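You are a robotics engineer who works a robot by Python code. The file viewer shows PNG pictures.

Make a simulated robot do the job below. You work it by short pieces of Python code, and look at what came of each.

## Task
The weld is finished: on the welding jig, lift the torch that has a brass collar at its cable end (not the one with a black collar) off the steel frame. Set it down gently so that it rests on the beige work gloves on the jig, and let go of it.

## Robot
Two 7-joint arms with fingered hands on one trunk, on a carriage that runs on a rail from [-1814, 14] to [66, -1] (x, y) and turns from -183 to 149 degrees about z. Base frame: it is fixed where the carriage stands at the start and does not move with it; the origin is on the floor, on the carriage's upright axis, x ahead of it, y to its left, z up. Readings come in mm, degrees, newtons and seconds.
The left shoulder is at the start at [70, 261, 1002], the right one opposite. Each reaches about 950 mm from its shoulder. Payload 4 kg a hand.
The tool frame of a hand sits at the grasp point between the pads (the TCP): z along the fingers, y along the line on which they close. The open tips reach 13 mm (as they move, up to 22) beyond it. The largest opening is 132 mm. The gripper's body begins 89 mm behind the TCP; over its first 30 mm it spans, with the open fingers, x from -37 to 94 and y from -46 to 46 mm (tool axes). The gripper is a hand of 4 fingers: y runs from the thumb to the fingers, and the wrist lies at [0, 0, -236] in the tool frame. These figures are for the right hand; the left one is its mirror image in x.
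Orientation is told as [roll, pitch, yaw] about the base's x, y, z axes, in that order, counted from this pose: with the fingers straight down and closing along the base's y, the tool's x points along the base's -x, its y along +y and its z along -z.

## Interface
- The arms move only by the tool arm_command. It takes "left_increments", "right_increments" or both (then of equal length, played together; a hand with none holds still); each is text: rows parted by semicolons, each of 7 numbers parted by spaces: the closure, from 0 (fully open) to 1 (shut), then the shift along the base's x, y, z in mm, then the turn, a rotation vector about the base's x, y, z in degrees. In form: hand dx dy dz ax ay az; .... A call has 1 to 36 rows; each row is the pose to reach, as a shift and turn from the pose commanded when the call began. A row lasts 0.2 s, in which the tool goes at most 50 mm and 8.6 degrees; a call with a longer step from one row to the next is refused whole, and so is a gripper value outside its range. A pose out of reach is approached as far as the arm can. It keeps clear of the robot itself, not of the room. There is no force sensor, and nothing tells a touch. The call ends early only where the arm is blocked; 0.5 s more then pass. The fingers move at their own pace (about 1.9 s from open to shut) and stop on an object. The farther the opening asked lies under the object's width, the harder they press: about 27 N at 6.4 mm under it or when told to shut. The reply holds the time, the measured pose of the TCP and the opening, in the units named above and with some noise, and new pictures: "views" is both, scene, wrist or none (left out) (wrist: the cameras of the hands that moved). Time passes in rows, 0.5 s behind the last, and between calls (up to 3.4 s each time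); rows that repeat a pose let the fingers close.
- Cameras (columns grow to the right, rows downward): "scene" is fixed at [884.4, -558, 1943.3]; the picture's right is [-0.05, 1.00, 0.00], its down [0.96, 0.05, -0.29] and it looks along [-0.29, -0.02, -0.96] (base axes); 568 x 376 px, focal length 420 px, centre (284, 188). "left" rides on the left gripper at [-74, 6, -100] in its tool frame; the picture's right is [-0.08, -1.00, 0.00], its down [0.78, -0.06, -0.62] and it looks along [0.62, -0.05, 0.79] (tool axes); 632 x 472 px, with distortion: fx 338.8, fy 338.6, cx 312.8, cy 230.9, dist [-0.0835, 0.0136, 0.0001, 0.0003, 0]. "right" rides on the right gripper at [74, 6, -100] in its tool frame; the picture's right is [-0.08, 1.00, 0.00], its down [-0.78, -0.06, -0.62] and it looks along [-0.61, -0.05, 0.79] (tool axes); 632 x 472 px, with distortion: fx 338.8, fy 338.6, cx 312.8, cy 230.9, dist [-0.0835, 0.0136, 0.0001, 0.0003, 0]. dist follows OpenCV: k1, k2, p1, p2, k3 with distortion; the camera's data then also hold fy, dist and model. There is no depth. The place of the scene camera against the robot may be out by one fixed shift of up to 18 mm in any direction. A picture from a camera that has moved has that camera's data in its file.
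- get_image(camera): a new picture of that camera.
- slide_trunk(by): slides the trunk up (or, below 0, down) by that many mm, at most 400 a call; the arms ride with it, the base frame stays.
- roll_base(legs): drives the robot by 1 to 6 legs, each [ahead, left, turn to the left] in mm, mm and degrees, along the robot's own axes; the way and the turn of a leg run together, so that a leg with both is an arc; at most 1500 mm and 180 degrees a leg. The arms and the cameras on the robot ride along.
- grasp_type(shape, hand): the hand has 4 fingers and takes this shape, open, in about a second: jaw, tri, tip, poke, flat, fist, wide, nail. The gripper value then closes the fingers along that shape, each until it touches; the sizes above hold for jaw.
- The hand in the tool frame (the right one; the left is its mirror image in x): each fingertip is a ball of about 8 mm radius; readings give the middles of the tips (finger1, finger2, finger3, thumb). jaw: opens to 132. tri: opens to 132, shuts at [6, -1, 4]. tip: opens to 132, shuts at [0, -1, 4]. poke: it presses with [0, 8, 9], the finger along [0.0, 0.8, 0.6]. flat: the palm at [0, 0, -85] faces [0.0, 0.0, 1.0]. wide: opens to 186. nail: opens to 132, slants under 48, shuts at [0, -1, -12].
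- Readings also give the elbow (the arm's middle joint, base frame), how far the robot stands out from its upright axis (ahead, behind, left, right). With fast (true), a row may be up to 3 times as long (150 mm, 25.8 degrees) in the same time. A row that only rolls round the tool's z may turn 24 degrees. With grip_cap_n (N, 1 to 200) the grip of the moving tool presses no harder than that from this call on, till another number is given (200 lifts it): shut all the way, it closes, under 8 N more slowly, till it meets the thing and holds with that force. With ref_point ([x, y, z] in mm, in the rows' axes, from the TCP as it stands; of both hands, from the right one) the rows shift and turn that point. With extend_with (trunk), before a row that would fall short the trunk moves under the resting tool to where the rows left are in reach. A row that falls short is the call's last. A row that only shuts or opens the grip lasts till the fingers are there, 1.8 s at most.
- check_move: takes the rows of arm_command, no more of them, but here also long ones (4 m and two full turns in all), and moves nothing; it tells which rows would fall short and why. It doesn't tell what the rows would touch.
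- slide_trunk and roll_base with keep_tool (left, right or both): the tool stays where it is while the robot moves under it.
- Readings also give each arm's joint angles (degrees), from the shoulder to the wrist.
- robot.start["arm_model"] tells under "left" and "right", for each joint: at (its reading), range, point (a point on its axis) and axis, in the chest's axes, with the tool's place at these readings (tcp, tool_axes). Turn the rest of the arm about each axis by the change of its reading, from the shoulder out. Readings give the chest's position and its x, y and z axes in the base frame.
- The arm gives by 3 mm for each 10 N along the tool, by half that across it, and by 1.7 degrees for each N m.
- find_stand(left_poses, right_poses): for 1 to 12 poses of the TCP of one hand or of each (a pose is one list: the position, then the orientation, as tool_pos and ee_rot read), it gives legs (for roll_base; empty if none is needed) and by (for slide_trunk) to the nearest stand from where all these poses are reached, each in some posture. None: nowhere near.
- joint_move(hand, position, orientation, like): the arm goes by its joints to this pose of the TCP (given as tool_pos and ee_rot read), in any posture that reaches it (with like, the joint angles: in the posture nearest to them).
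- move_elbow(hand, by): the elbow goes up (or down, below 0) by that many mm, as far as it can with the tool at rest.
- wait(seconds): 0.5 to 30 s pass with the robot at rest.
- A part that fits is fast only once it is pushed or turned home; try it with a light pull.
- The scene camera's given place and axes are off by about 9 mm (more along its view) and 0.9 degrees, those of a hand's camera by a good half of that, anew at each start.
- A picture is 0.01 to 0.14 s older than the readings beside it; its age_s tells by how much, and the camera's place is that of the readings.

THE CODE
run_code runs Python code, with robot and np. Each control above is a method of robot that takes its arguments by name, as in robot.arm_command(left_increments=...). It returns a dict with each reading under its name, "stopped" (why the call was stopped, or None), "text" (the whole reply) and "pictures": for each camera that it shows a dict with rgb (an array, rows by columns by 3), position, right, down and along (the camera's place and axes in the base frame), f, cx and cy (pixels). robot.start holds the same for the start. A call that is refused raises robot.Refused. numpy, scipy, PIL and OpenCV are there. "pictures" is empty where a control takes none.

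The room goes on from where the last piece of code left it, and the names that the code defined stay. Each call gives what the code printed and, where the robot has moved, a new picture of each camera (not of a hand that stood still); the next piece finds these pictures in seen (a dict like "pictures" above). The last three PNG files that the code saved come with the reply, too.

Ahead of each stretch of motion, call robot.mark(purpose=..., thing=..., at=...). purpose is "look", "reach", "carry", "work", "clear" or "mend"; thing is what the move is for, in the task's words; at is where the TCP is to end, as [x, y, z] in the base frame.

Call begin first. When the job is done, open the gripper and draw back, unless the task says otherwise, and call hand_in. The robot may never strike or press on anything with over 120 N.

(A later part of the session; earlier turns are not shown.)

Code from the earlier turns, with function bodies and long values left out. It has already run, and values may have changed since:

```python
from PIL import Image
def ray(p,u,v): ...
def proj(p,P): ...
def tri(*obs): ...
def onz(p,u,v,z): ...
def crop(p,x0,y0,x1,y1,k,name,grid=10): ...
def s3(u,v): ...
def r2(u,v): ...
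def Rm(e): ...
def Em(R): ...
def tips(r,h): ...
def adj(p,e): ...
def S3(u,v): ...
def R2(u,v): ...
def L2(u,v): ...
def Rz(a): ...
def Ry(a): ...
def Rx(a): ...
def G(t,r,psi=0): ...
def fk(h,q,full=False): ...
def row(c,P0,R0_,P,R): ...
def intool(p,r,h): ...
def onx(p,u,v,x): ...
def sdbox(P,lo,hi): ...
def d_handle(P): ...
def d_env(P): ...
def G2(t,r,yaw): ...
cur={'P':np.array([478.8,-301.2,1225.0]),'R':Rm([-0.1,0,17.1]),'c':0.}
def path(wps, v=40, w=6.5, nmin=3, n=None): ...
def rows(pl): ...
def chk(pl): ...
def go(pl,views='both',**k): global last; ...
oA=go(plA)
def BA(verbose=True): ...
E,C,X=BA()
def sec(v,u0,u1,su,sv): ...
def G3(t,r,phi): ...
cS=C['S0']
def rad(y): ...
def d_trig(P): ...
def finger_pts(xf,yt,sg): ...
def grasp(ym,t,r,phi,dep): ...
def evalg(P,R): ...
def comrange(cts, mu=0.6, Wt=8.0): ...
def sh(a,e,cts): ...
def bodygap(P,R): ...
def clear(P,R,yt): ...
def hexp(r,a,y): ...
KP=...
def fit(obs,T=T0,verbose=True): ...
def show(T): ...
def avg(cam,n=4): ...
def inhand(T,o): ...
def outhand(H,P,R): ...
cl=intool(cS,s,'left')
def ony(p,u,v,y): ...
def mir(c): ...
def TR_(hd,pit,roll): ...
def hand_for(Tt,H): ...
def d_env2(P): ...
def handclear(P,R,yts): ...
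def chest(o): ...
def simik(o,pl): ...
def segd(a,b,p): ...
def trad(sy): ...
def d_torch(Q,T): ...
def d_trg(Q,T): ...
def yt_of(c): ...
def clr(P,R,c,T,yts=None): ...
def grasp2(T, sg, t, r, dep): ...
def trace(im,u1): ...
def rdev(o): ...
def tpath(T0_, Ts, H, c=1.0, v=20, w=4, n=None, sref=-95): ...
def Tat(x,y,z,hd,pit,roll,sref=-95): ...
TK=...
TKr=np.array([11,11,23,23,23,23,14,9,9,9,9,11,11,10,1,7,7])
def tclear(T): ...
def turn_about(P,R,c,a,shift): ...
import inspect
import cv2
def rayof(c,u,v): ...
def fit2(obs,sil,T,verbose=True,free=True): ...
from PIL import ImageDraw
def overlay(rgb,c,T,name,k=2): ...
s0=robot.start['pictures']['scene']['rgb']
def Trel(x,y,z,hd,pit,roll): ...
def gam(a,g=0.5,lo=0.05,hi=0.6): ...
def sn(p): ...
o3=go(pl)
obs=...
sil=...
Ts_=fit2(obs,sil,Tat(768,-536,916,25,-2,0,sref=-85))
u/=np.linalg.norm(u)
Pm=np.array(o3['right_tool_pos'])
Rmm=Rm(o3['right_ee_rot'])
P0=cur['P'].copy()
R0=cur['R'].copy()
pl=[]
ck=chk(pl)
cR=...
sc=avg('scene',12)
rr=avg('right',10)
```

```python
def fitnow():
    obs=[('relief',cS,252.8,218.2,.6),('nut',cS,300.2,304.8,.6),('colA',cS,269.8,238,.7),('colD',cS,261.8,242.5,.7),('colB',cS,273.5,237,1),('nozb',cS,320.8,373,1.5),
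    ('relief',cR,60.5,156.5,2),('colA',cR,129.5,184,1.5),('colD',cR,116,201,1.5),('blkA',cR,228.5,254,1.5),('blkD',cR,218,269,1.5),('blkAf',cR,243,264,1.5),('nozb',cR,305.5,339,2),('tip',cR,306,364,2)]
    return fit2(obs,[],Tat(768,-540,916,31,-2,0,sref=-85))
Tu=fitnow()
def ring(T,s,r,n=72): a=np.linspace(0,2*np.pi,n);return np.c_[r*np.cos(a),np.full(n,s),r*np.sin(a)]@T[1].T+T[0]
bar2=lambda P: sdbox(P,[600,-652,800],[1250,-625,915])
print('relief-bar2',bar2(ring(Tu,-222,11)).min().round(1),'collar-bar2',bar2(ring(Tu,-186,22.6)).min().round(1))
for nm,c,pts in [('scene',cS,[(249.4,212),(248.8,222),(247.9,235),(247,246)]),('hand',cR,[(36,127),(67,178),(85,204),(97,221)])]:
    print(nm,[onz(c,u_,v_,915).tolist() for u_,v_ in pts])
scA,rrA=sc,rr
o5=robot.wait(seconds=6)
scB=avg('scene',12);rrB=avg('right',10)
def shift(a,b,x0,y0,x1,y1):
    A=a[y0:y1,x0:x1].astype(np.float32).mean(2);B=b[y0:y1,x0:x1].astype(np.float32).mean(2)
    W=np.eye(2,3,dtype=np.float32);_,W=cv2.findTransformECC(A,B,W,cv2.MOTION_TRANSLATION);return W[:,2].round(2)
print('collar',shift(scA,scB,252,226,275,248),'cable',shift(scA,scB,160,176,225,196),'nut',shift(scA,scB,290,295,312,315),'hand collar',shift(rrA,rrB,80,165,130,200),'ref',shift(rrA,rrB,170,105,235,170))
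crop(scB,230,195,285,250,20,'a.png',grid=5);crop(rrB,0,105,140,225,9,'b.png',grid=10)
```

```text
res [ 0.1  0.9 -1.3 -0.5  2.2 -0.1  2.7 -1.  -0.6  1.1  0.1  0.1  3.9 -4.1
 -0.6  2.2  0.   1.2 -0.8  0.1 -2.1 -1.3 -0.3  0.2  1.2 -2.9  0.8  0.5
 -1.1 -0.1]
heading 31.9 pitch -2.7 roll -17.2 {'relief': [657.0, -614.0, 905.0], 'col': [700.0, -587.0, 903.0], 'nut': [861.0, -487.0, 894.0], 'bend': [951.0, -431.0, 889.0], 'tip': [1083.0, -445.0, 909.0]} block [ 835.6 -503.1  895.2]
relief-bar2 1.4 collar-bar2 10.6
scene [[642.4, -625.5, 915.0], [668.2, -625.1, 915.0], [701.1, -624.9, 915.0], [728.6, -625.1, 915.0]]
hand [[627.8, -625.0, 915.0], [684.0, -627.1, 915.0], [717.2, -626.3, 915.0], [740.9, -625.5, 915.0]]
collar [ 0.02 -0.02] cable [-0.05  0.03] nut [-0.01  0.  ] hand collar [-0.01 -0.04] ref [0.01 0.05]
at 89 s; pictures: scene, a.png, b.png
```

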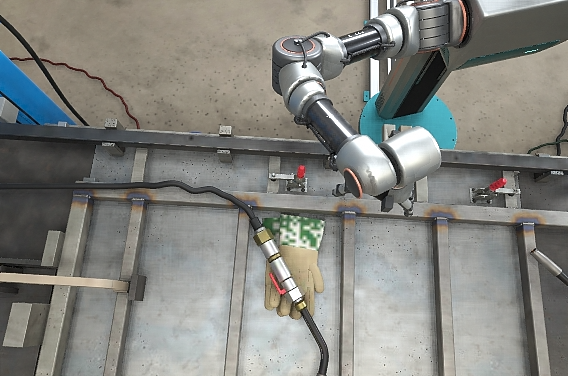

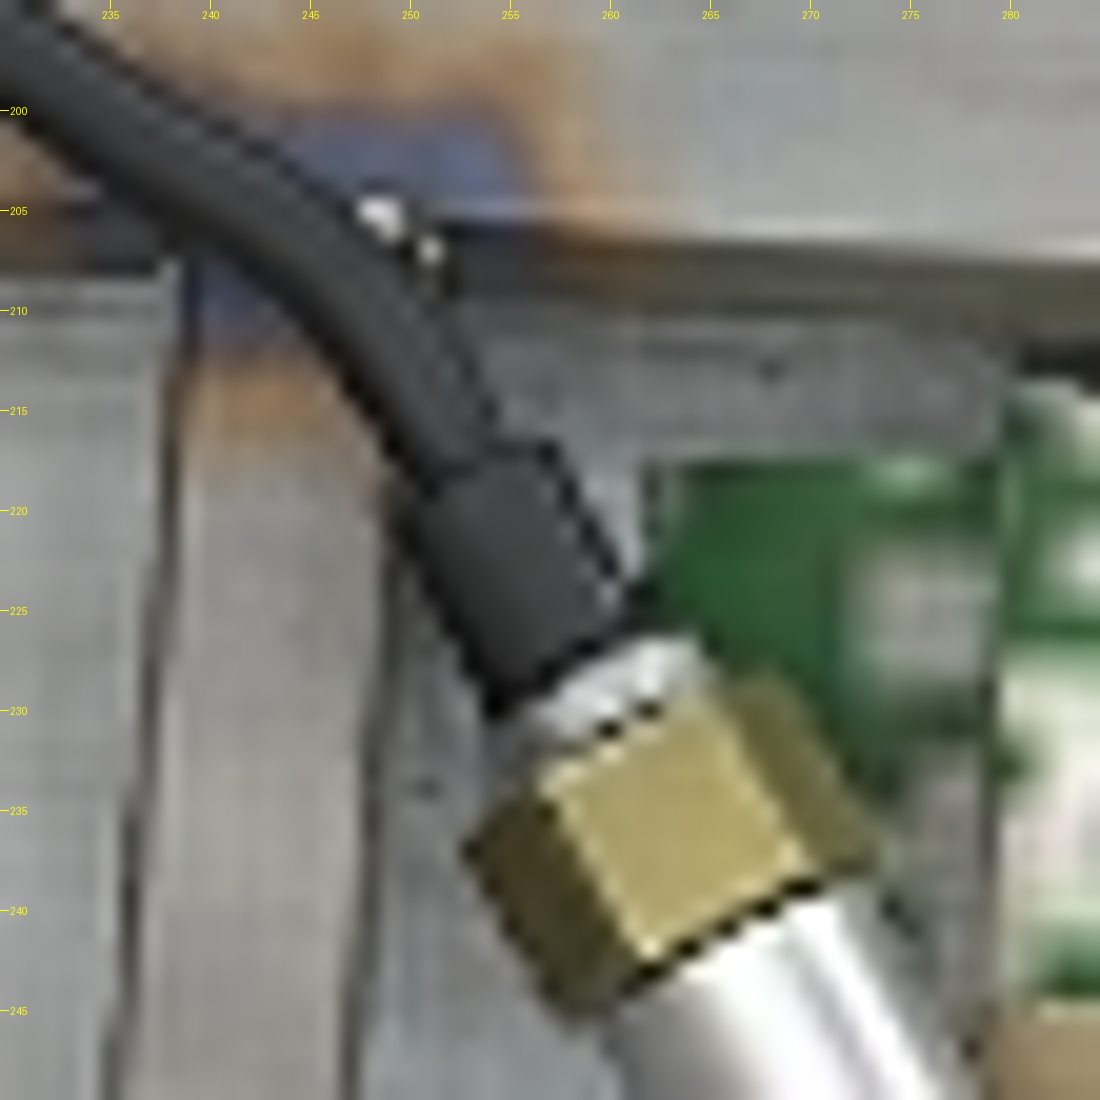

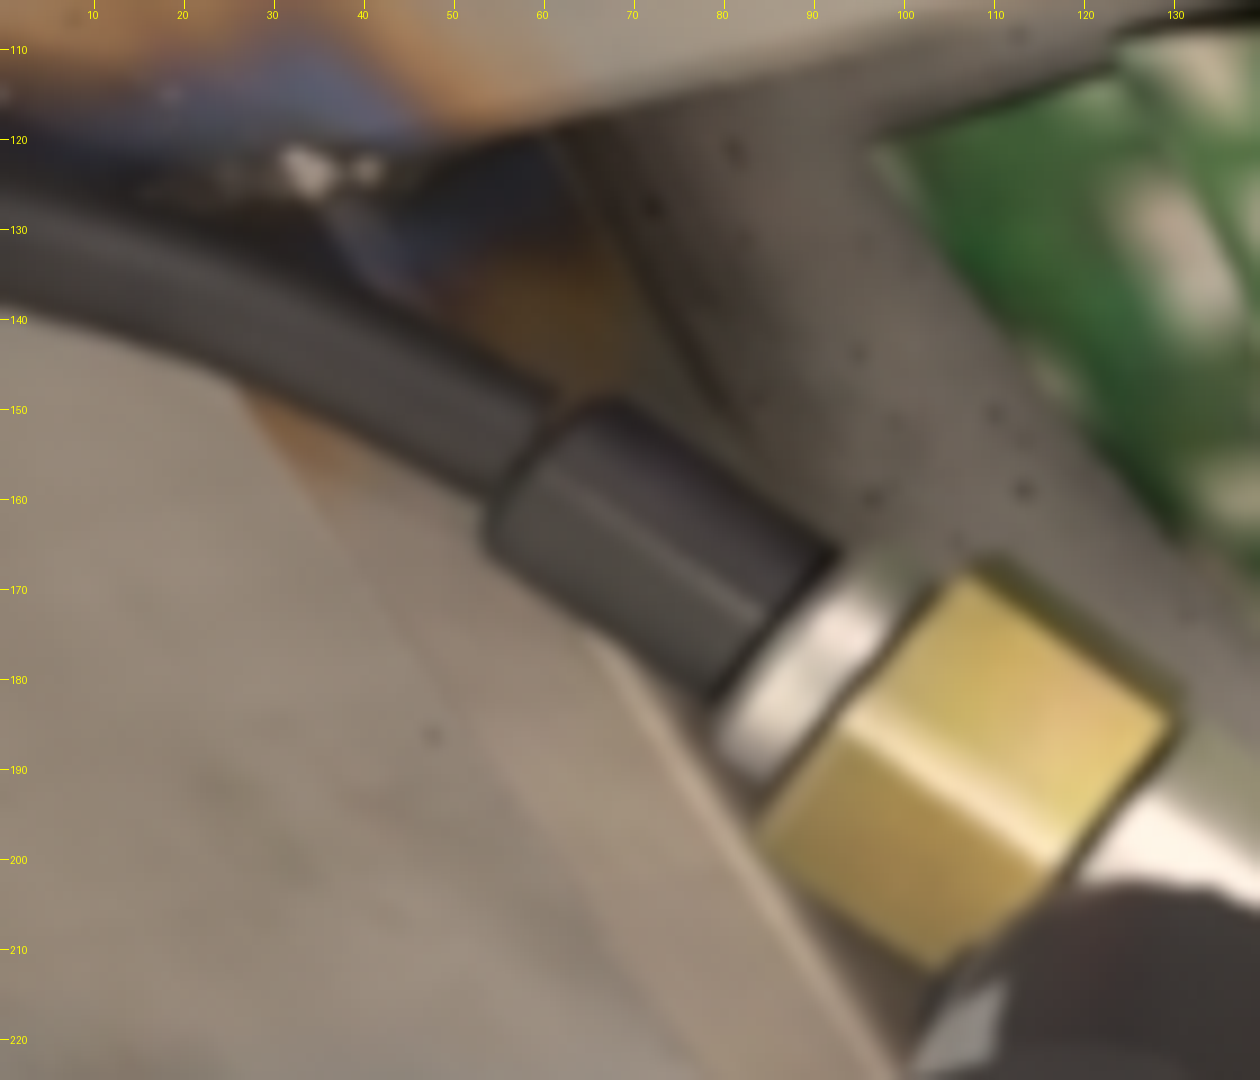

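```python
KP['colAr']=[-11.3,-186,19.57];KP['colBr']=[-22.6,-186,0];KP['colDr']=[11.3,-186,19.57]
obs=[('relief',cS,252.8,218.2,.6),('nut',cS,300.2,304.8,.6),('colA',cS,269.8,238,.7),('colD',cS,261.8,242.5,.7),('colB',cS,273.5,237,1),('nozb',cS,320.8,373,1.5),
('relief',cR,60.5,156.5,2),('colB',cR,129.5,184,1.5),('colA',cR,116,201,1.5),('colD',cR,103,212,1.5),('colBr',cR,107,168,1.5),('colAr',cR,93,184,1.5),('colDr',cR,83.5,198,1.5),('blkB',cR,228.5,254,1.5),('blkA',cR,218,269,1.5),('blkD',cR,208,278,1.5),('blkBf',cR,243,264,1.5),('blkDf',cR,222.5,288,1.5),('nozb',cR,305.5,339,2),('tip',cR,306,364,2)]
Tu=fit2(obs,[],Tat(768,-540,916,31,-2,0,sref=-85))
print('relief-bar2',bar2(ring(Tu,-222,11)).min().round(1),'collar-bar2',bar2(ring(Tu,-186,22.6)).min().round(1))
# the same with the block's flat held on the glove (z 913.2) and the scene camera alone
for z in [919,921,923,925,927]:
    c=np.array(onz(cS,252.8,218.2,z));T=Tat(c[0],c[1],z,31.5,-2.5,0,sref=-222)
    ch=np.array(onz(cR,60.5,156.5,z));Th_=Tat(ch[0],ch[1],z,31.5,-2.5,0,sref=-222)
    print(z,c,bar2(ring(T,-222,11)).min().round(1),ch,bar2(ring(Th_,-222,11)).min().round(1))
im=Image.fromarray(rrB[105:225,0:140]).resize((1260,1080),Image.BICUBIC);d=ImageDraw.Draw(im)
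def dot(p,col): 
    q=proj(cR,p)[0];X,Y=(q[0]+.5)*9,(q[1]-105+.5)*9;d.ellipse([X-2,Y-2,X+2,Y+2],fill=col)
for p in ring(Tu,-222,11):dot(p,(0,255,255))
for x in range(627,750,2):dot(np.array([x,-625,915.]),(255,0,0));dot(np.array([x,-652,915.]),(255,0,0))
im.save('a.png')
```

```text
res [ 0.  -0.1 -0.   0.1 -0.4  0.2 -0.6  0.2  0.1  0.1  0.3  0.9  0.2 -0.1
  0.8  0.6  0.9  0.5  2.8  1.3 -2.2 -1.6 -2.6 -1.  -2.7 -1.5  0.1 -0.7
  0.9  0.4 -0.4  0.4  0.6 -0.4  0.4  0.3  0.1  0.3 -0.7 -0.3  1.1 -1. ]
heading 32.0 pitch -1.5 roll 0.4 {'relief': [660.0, -617.0, 916.0], 'col': [703.0, -590.0, 915.0], 'nut': [863.0, -490.0, 910.0], 'bend': [954.0, -433.0, 907.0], 'tip': [1087.0, -451.0, 904.0]} block [ 838.3 -505.8  910.7]
relief-bar2 -1.4 collar-bar2 7.5
919 [ 658.8 -615.6  919. ] 0.5 [ 659.2 -615.4  919. ] 0.7
921 [ 659.2 -615.4  921. ] 1.5 [ 658.6 -613.6  921. ] 3.1
923 [ 659.7 -615.3  923. ] 2.5 [ 658.  -611.7  923. ] 5.6
925 [ 660.1 -615.2  925. ] 3.7 [ 657.3 -609.9  925. ] 8.2
927 [ 660.6 -615.   927. ] 5.2 [ 656.7 -608.1  927. ] 10.7
at 89 s; pictures: a.png
```

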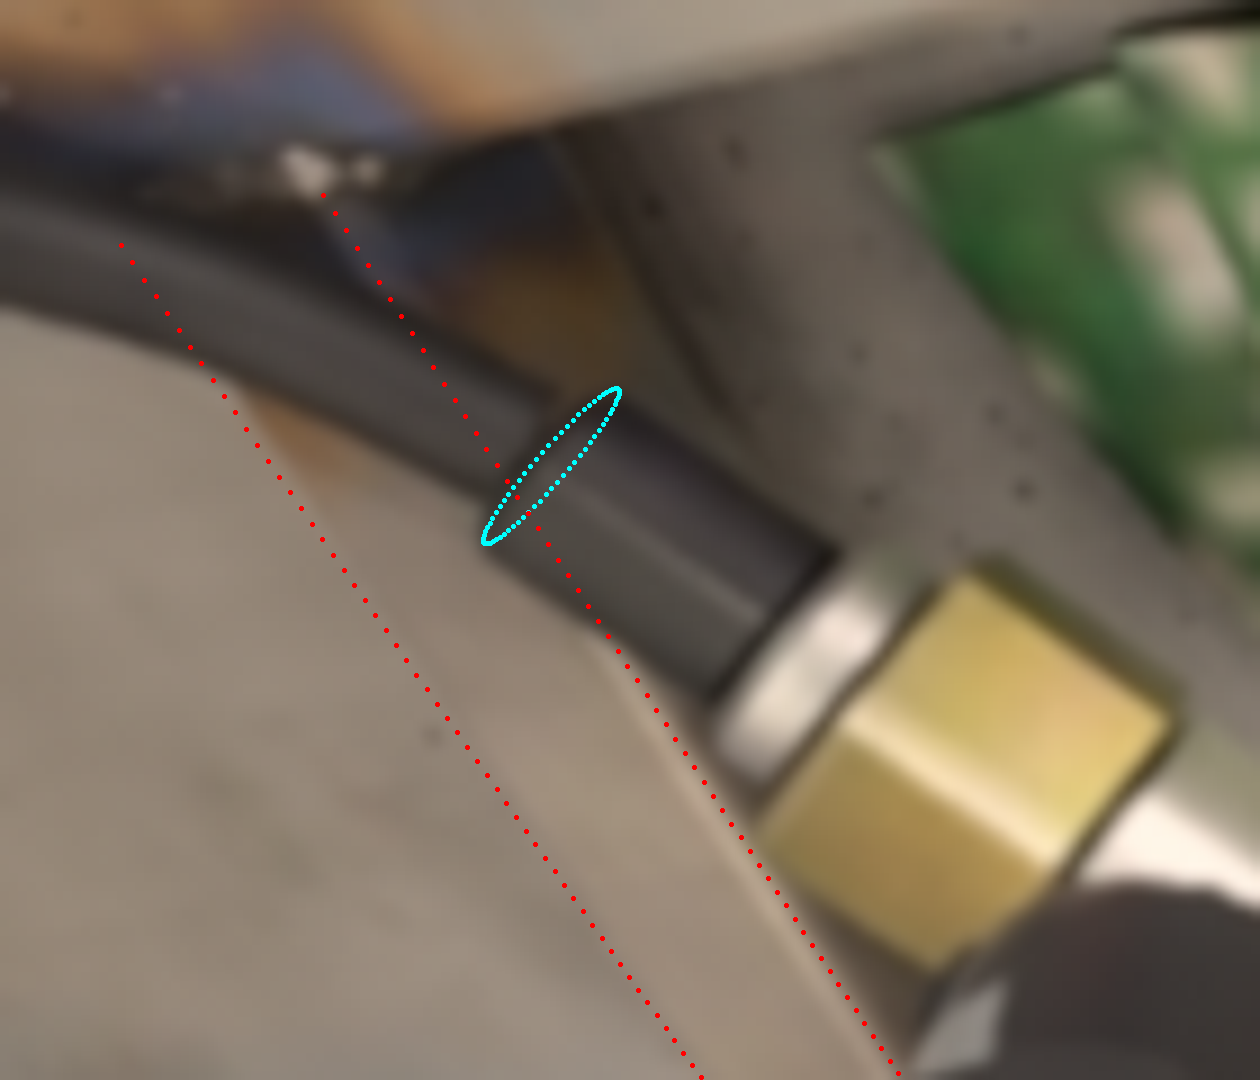

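```python
crop(scB,60,110,320,240,5,'a.png',grid=10)
crop(oA['pictures']['right'],330,0,632,260,4,'b.png',grid=20)
crop(robot.start['pictures']['right'],0,130,330,340,4,'c.png',grid=20)
```

```text
at 89 s; pictures: a.png, b.png, c.png
```

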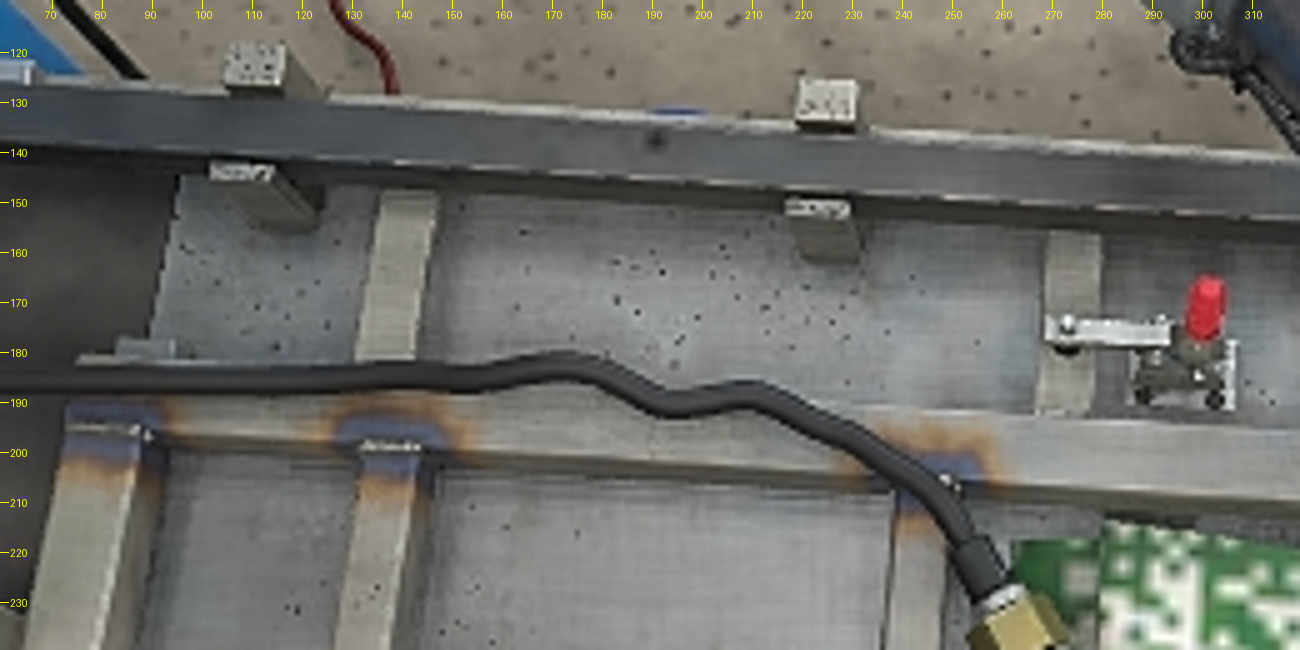

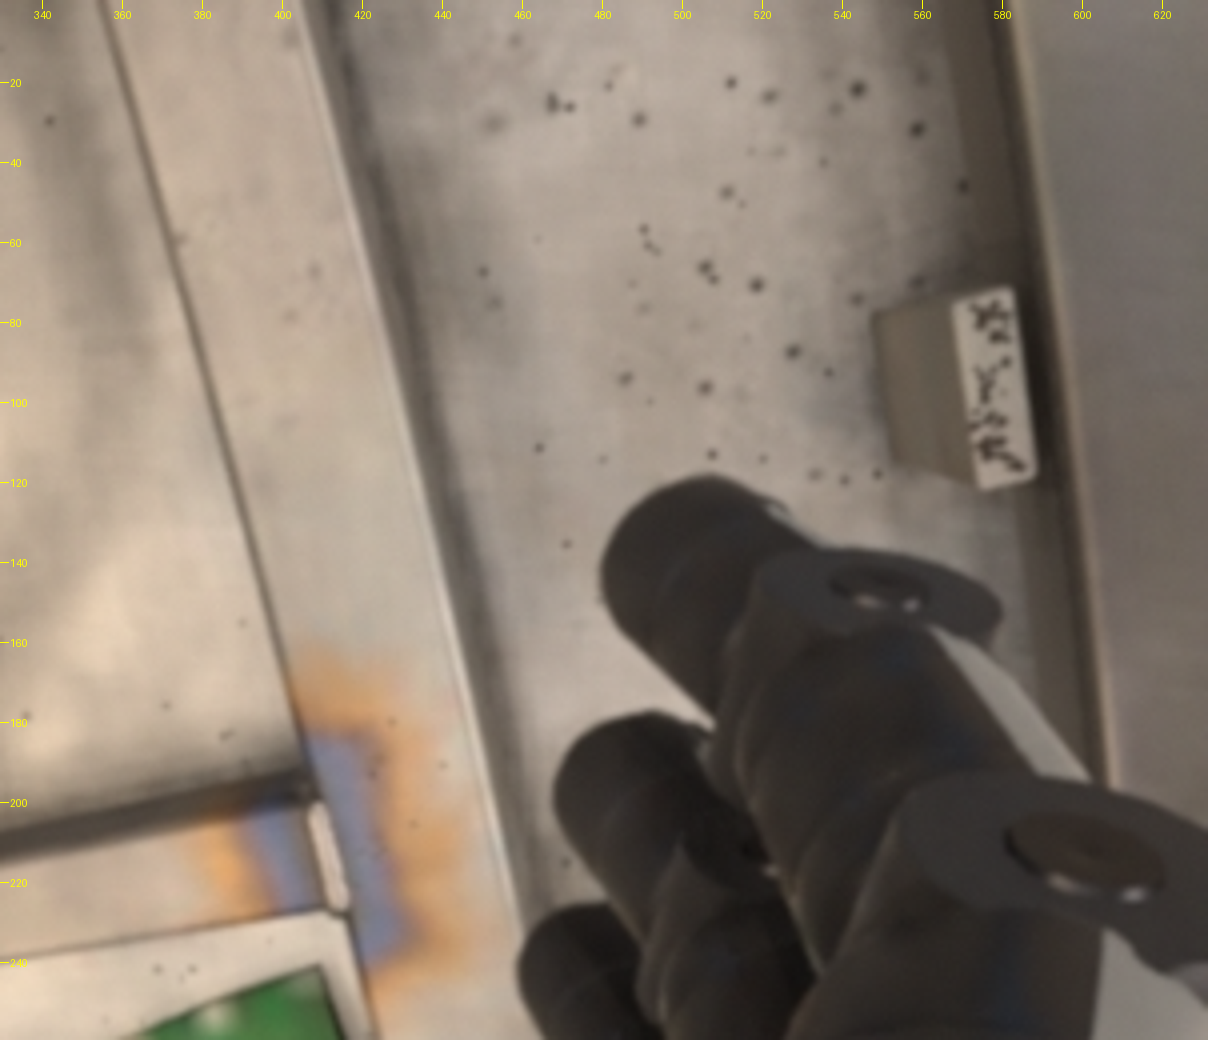

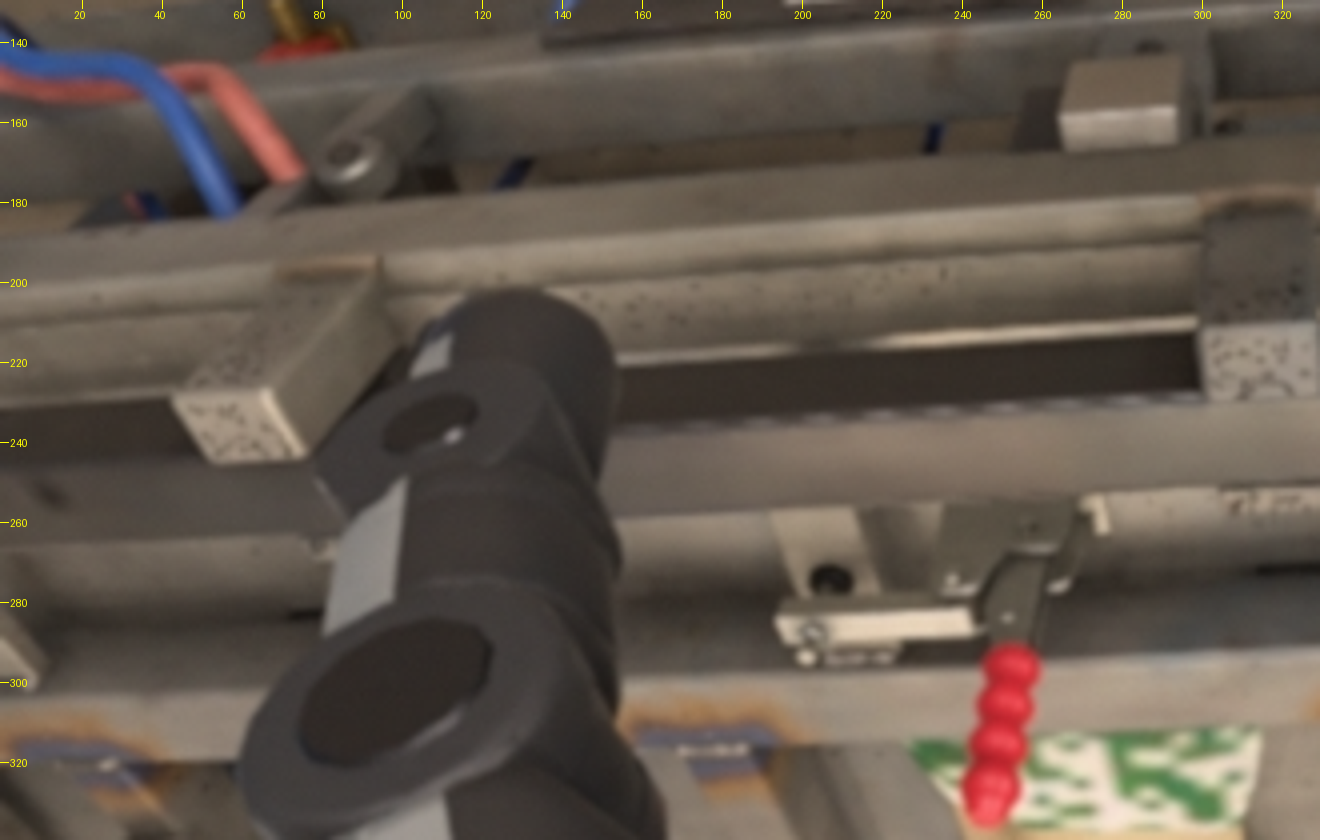

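```python
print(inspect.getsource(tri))
cA=adj(oA['pictures']['right'],E[1])
for nm,(a,b) in dict(top_in_far=((216.5,152.3),(567.5,74)),top_in_near=((229,153),(574,122)),top_out_far=((217,149),(582.5,71))).items():
    print(nm,tri([(cS,*a),(cA,*b)]))
print('base',onz(cS,219.5,161.5,870),onz(cA,547.5,77,870))
for z in [900,920,940,960,980]: print(z,'rail inner top edge',onz(cS,200,146,z),onz(cA,590,60,z),onz(cA,603,180,z))
cl=[(252.5,217),(248,209),(241,202.5),(231,197),(220,192),(209,188),(201,189),(193,190),(185,187.3),(174,182.5),(163,184),(152,185),(120,185),(90,185.5),(62,185.7)]
CL=np.array([onz(cS,a,b,924) for a,b in cl]);print(np.c_[CL,np.r_[0,np.cumsum(np.linalg.norm(np.diff(CL,axis=0),axis=1))]].round(0))
print('long bar outer edge',[onz(cS,a,b,915).tolist() for a,b in [(80,180.5),(240,191.5),(300,194.5)]])
print('support',[onz(cS,a,b,880).tolist() for a,b in [(131,180),(143,181)]],'stop at end',onz(cS,83,177,900),onz(cS,94,178,900))
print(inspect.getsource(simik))
```

```text
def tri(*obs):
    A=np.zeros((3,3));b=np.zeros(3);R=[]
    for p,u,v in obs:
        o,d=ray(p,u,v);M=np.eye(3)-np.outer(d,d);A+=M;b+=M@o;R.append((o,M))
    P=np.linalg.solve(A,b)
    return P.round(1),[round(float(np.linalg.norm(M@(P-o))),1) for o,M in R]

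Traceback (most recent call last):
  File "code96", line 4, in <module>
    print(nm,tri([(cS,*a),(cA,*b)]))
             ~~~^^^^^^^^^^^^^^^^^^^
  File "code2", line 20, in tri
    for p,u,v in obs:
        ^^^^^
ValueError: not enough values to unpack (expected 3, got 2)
at 89 s; pictures: none, as the robot has not moved
```

```python
for nm,(a,b) in dict(top_in_far=((216.5,152.3),(567.5,74)),top_in_near=((229,153),(574,122)),top_out_far=((217,149),(582.5,71))).items():
    print(nm,tri((cS,*a),(cA,*b)))
print('base',onz(cS,219.5,161.5,870),onz(cA,547.5,77,870))
for z in [900,920,940,960,980]: print(z,'rail inner top edge',onz(cS,200,146,z),onz(cA,590,60,z),onz(cA,603,180,z))
cl=[(252.5,217),(248,209),(241,202.5),(231,197),(220,192),(209,188),(201,189),(193,190),(185,187.3),(174,182.5),(163,184),(152,185),(120,185),(90,185.5),(62,185.7)]
CL=np.array([onz(cS,a,b,924) for a,b in cl]);print(np.c_[CL,np.r_[0,np.cumsum(np.linalg.norm(np.diff(CL,axis=0),axis=1))]].round(0))
print('long bar outer edge',[onz(cS,a,b,915).tolist() for a,b in [(80,180.5),(240,191.5),(300,194.5)]])
print('support',[onz(cS,a,b,880).tolist() for a,b in [(131,180),(143,181)]],'stop at end',onz(cS,83,177,900),onz(cS,94,178,900))
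print(o5['text'])
```

```text
top_in_far (array([ 495.1, -719.7,  937.9]), [0.0, 0.0])
top_in_near (array([ 495.3, -687.7,  937.5]), [0.3, 0.3])
top_out_far (array([ 487.2, -718.8,  940.9]), [0.1, 0.1])
base [ 495.2 -720.5  870. ] [ 495.5 -719.8  870. ]
900 rail inner top edge [ 465.  -771.8  900. ] [ 472.1 -723.5  900. ] [ 473.8 -632.4  900. ]
920 rail inner top edge [ 473.  -767.5  920. ] [ 477.2 -723.8  920. ] [ 478.7 -638.5  920. ]
940 rail inner top edge [ 481.1 -763.3  940. ] [ 482.2 -724.1  940. ] [ 483.7 -644.5  940. ]
960 rail inner top edge [ 489.1 -759.   960. ] [ 487.3 -724.4  960. ] [ 488.7 -650.6  960. ]
980 rail inner top edge [ 497.1 -754.7  980. ] [ 492.4 -724.7  980. ] [ 493.6 -656.6  980. ]
[[  657.  -616.   924.     0.]
 [  637.  -629.   924.    24.]
 [  621.  -648.   924.    48.]
 [  608.  -674.   924.    78.]
 [  597.  -703.   924.   109.]
 [  588.  -732.   924.   139.]
 [  591.  -752.   924.   159.]
 [  595.  -772.   924.   179.]
 [  589.  -792.   924.   201.]
 [  578.  -822.   924.   232.]
 [  584.  -849.   924.   260.]
 [  588.  -876.   924.   288.]
 [  592.  -957.   924.   369.]
 [  598. -1032.   924.   444.]
 [  602. -1102.   924.   514.]]
long bar outer edge [[583.4, -1063.7, 915.0], [590.0, -653.4, 915.0], [589.4, -499.6, 915.0]]
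support [[564.3, -947.7, 880.0], [565.2, -915.7, 880.0]] stop at end [  569.1 -1065.2   900. ] [  570.2 -1036.4   900. ]
time_s: 89.1
left_tool_pos: [618.7, 71.4, 1227.6]
left_ee_rot: [-0.1, 0.0, 17.1]
left_gripper_width: 131.6
left_shape: jaw
left_fingertips: [[-23.5, 74.1, 4.3], [0.0, 73.9, 4.8], [23.2, 73.5, 5.1], [0.2, -76.8, 4.1]]
left_joint angles: [127.5, -17.3, -106.6, 18.4, -51.5, 115.0, -50.8]
left_elbow: [363.2, 215.9, 1305.3]
right_tool_pos: [640.6, -357.8, 1108.9]
right_ee_rot: [-0.4, 0.0, -5.0]
right_gripper_width: 131.1
right_shape: jaw
right_fingertips: [[22.8, 74.1, 4.8], [-0.4, 73.7, 4.7], [-22.6, 74.9, 5.2], [-0.1, -76.4, 2.7]]
right_joint angles: [140.4, 72.9, -114.0, 85.9, -77.7, 115.6, 124.5]
right_elbow: [400.4, -533.4, 1199.3]
trunk travel left (down, up): [-579.0, 361.0]
robot x, y, heading: [63.7, 1.5, 17.0]
stands out: [651.0, 2028.0, 740.0, 675.0]
chest position: [64.0, 0.5, 1102.0]
chest axes: [[0.9565, 0.2916, 0.0], [-0.2916, 0.9565, 0.0], [0.0, 0.0, 1.0]]
at 89 s; pictures: none, as the robot has not moved
```

```python
for nm,b in dict(glove_cuff=(283,212,326,250),glove_thumb=(307,258,326,295),clamp1=(266,162,308,193),clamp2=(468,183,520,204),other_torch=(528,245,568,290),beige_clamp=(60,272,148,303)).items():
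    print(nm,shift(s0,scB,*b))
im=Image.new('RGB',(1136,1504))
im.paste(Image.fromarray(s0).resize((1136,752),Image.BICUBIC),(0,0));im.paste(Image.fromarray(scB).resize((1136,752),Image.BICUBIC),(0,752));im.save('a.png')
```

```text
glove_cuff [-0.03 -0.06]
glove_thumb [-0.02 -0.54]
clamp1 [-0.15  0.04]
clamp2 [0.15 0.07]
other_torch [-0.02  0.01]
beige_clamp [ 0.05 -0.01]
at 89 s; pictures: a.png
```

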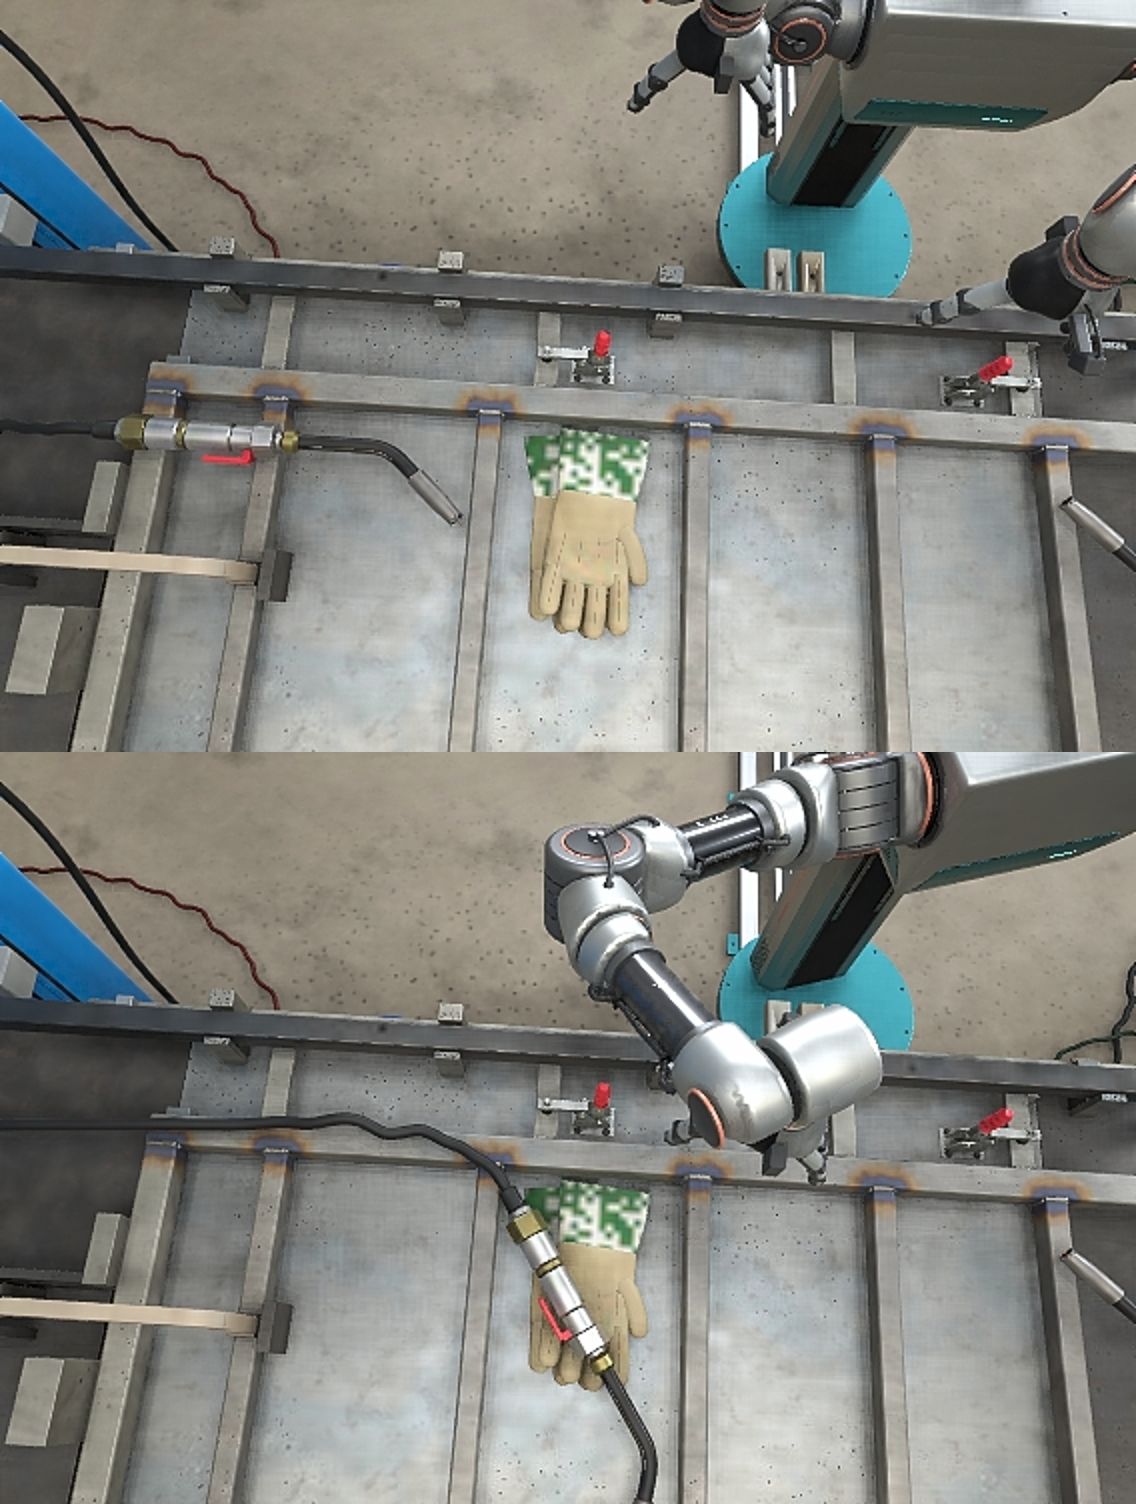

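Request:
hand_in()

```text
Handed in.
```

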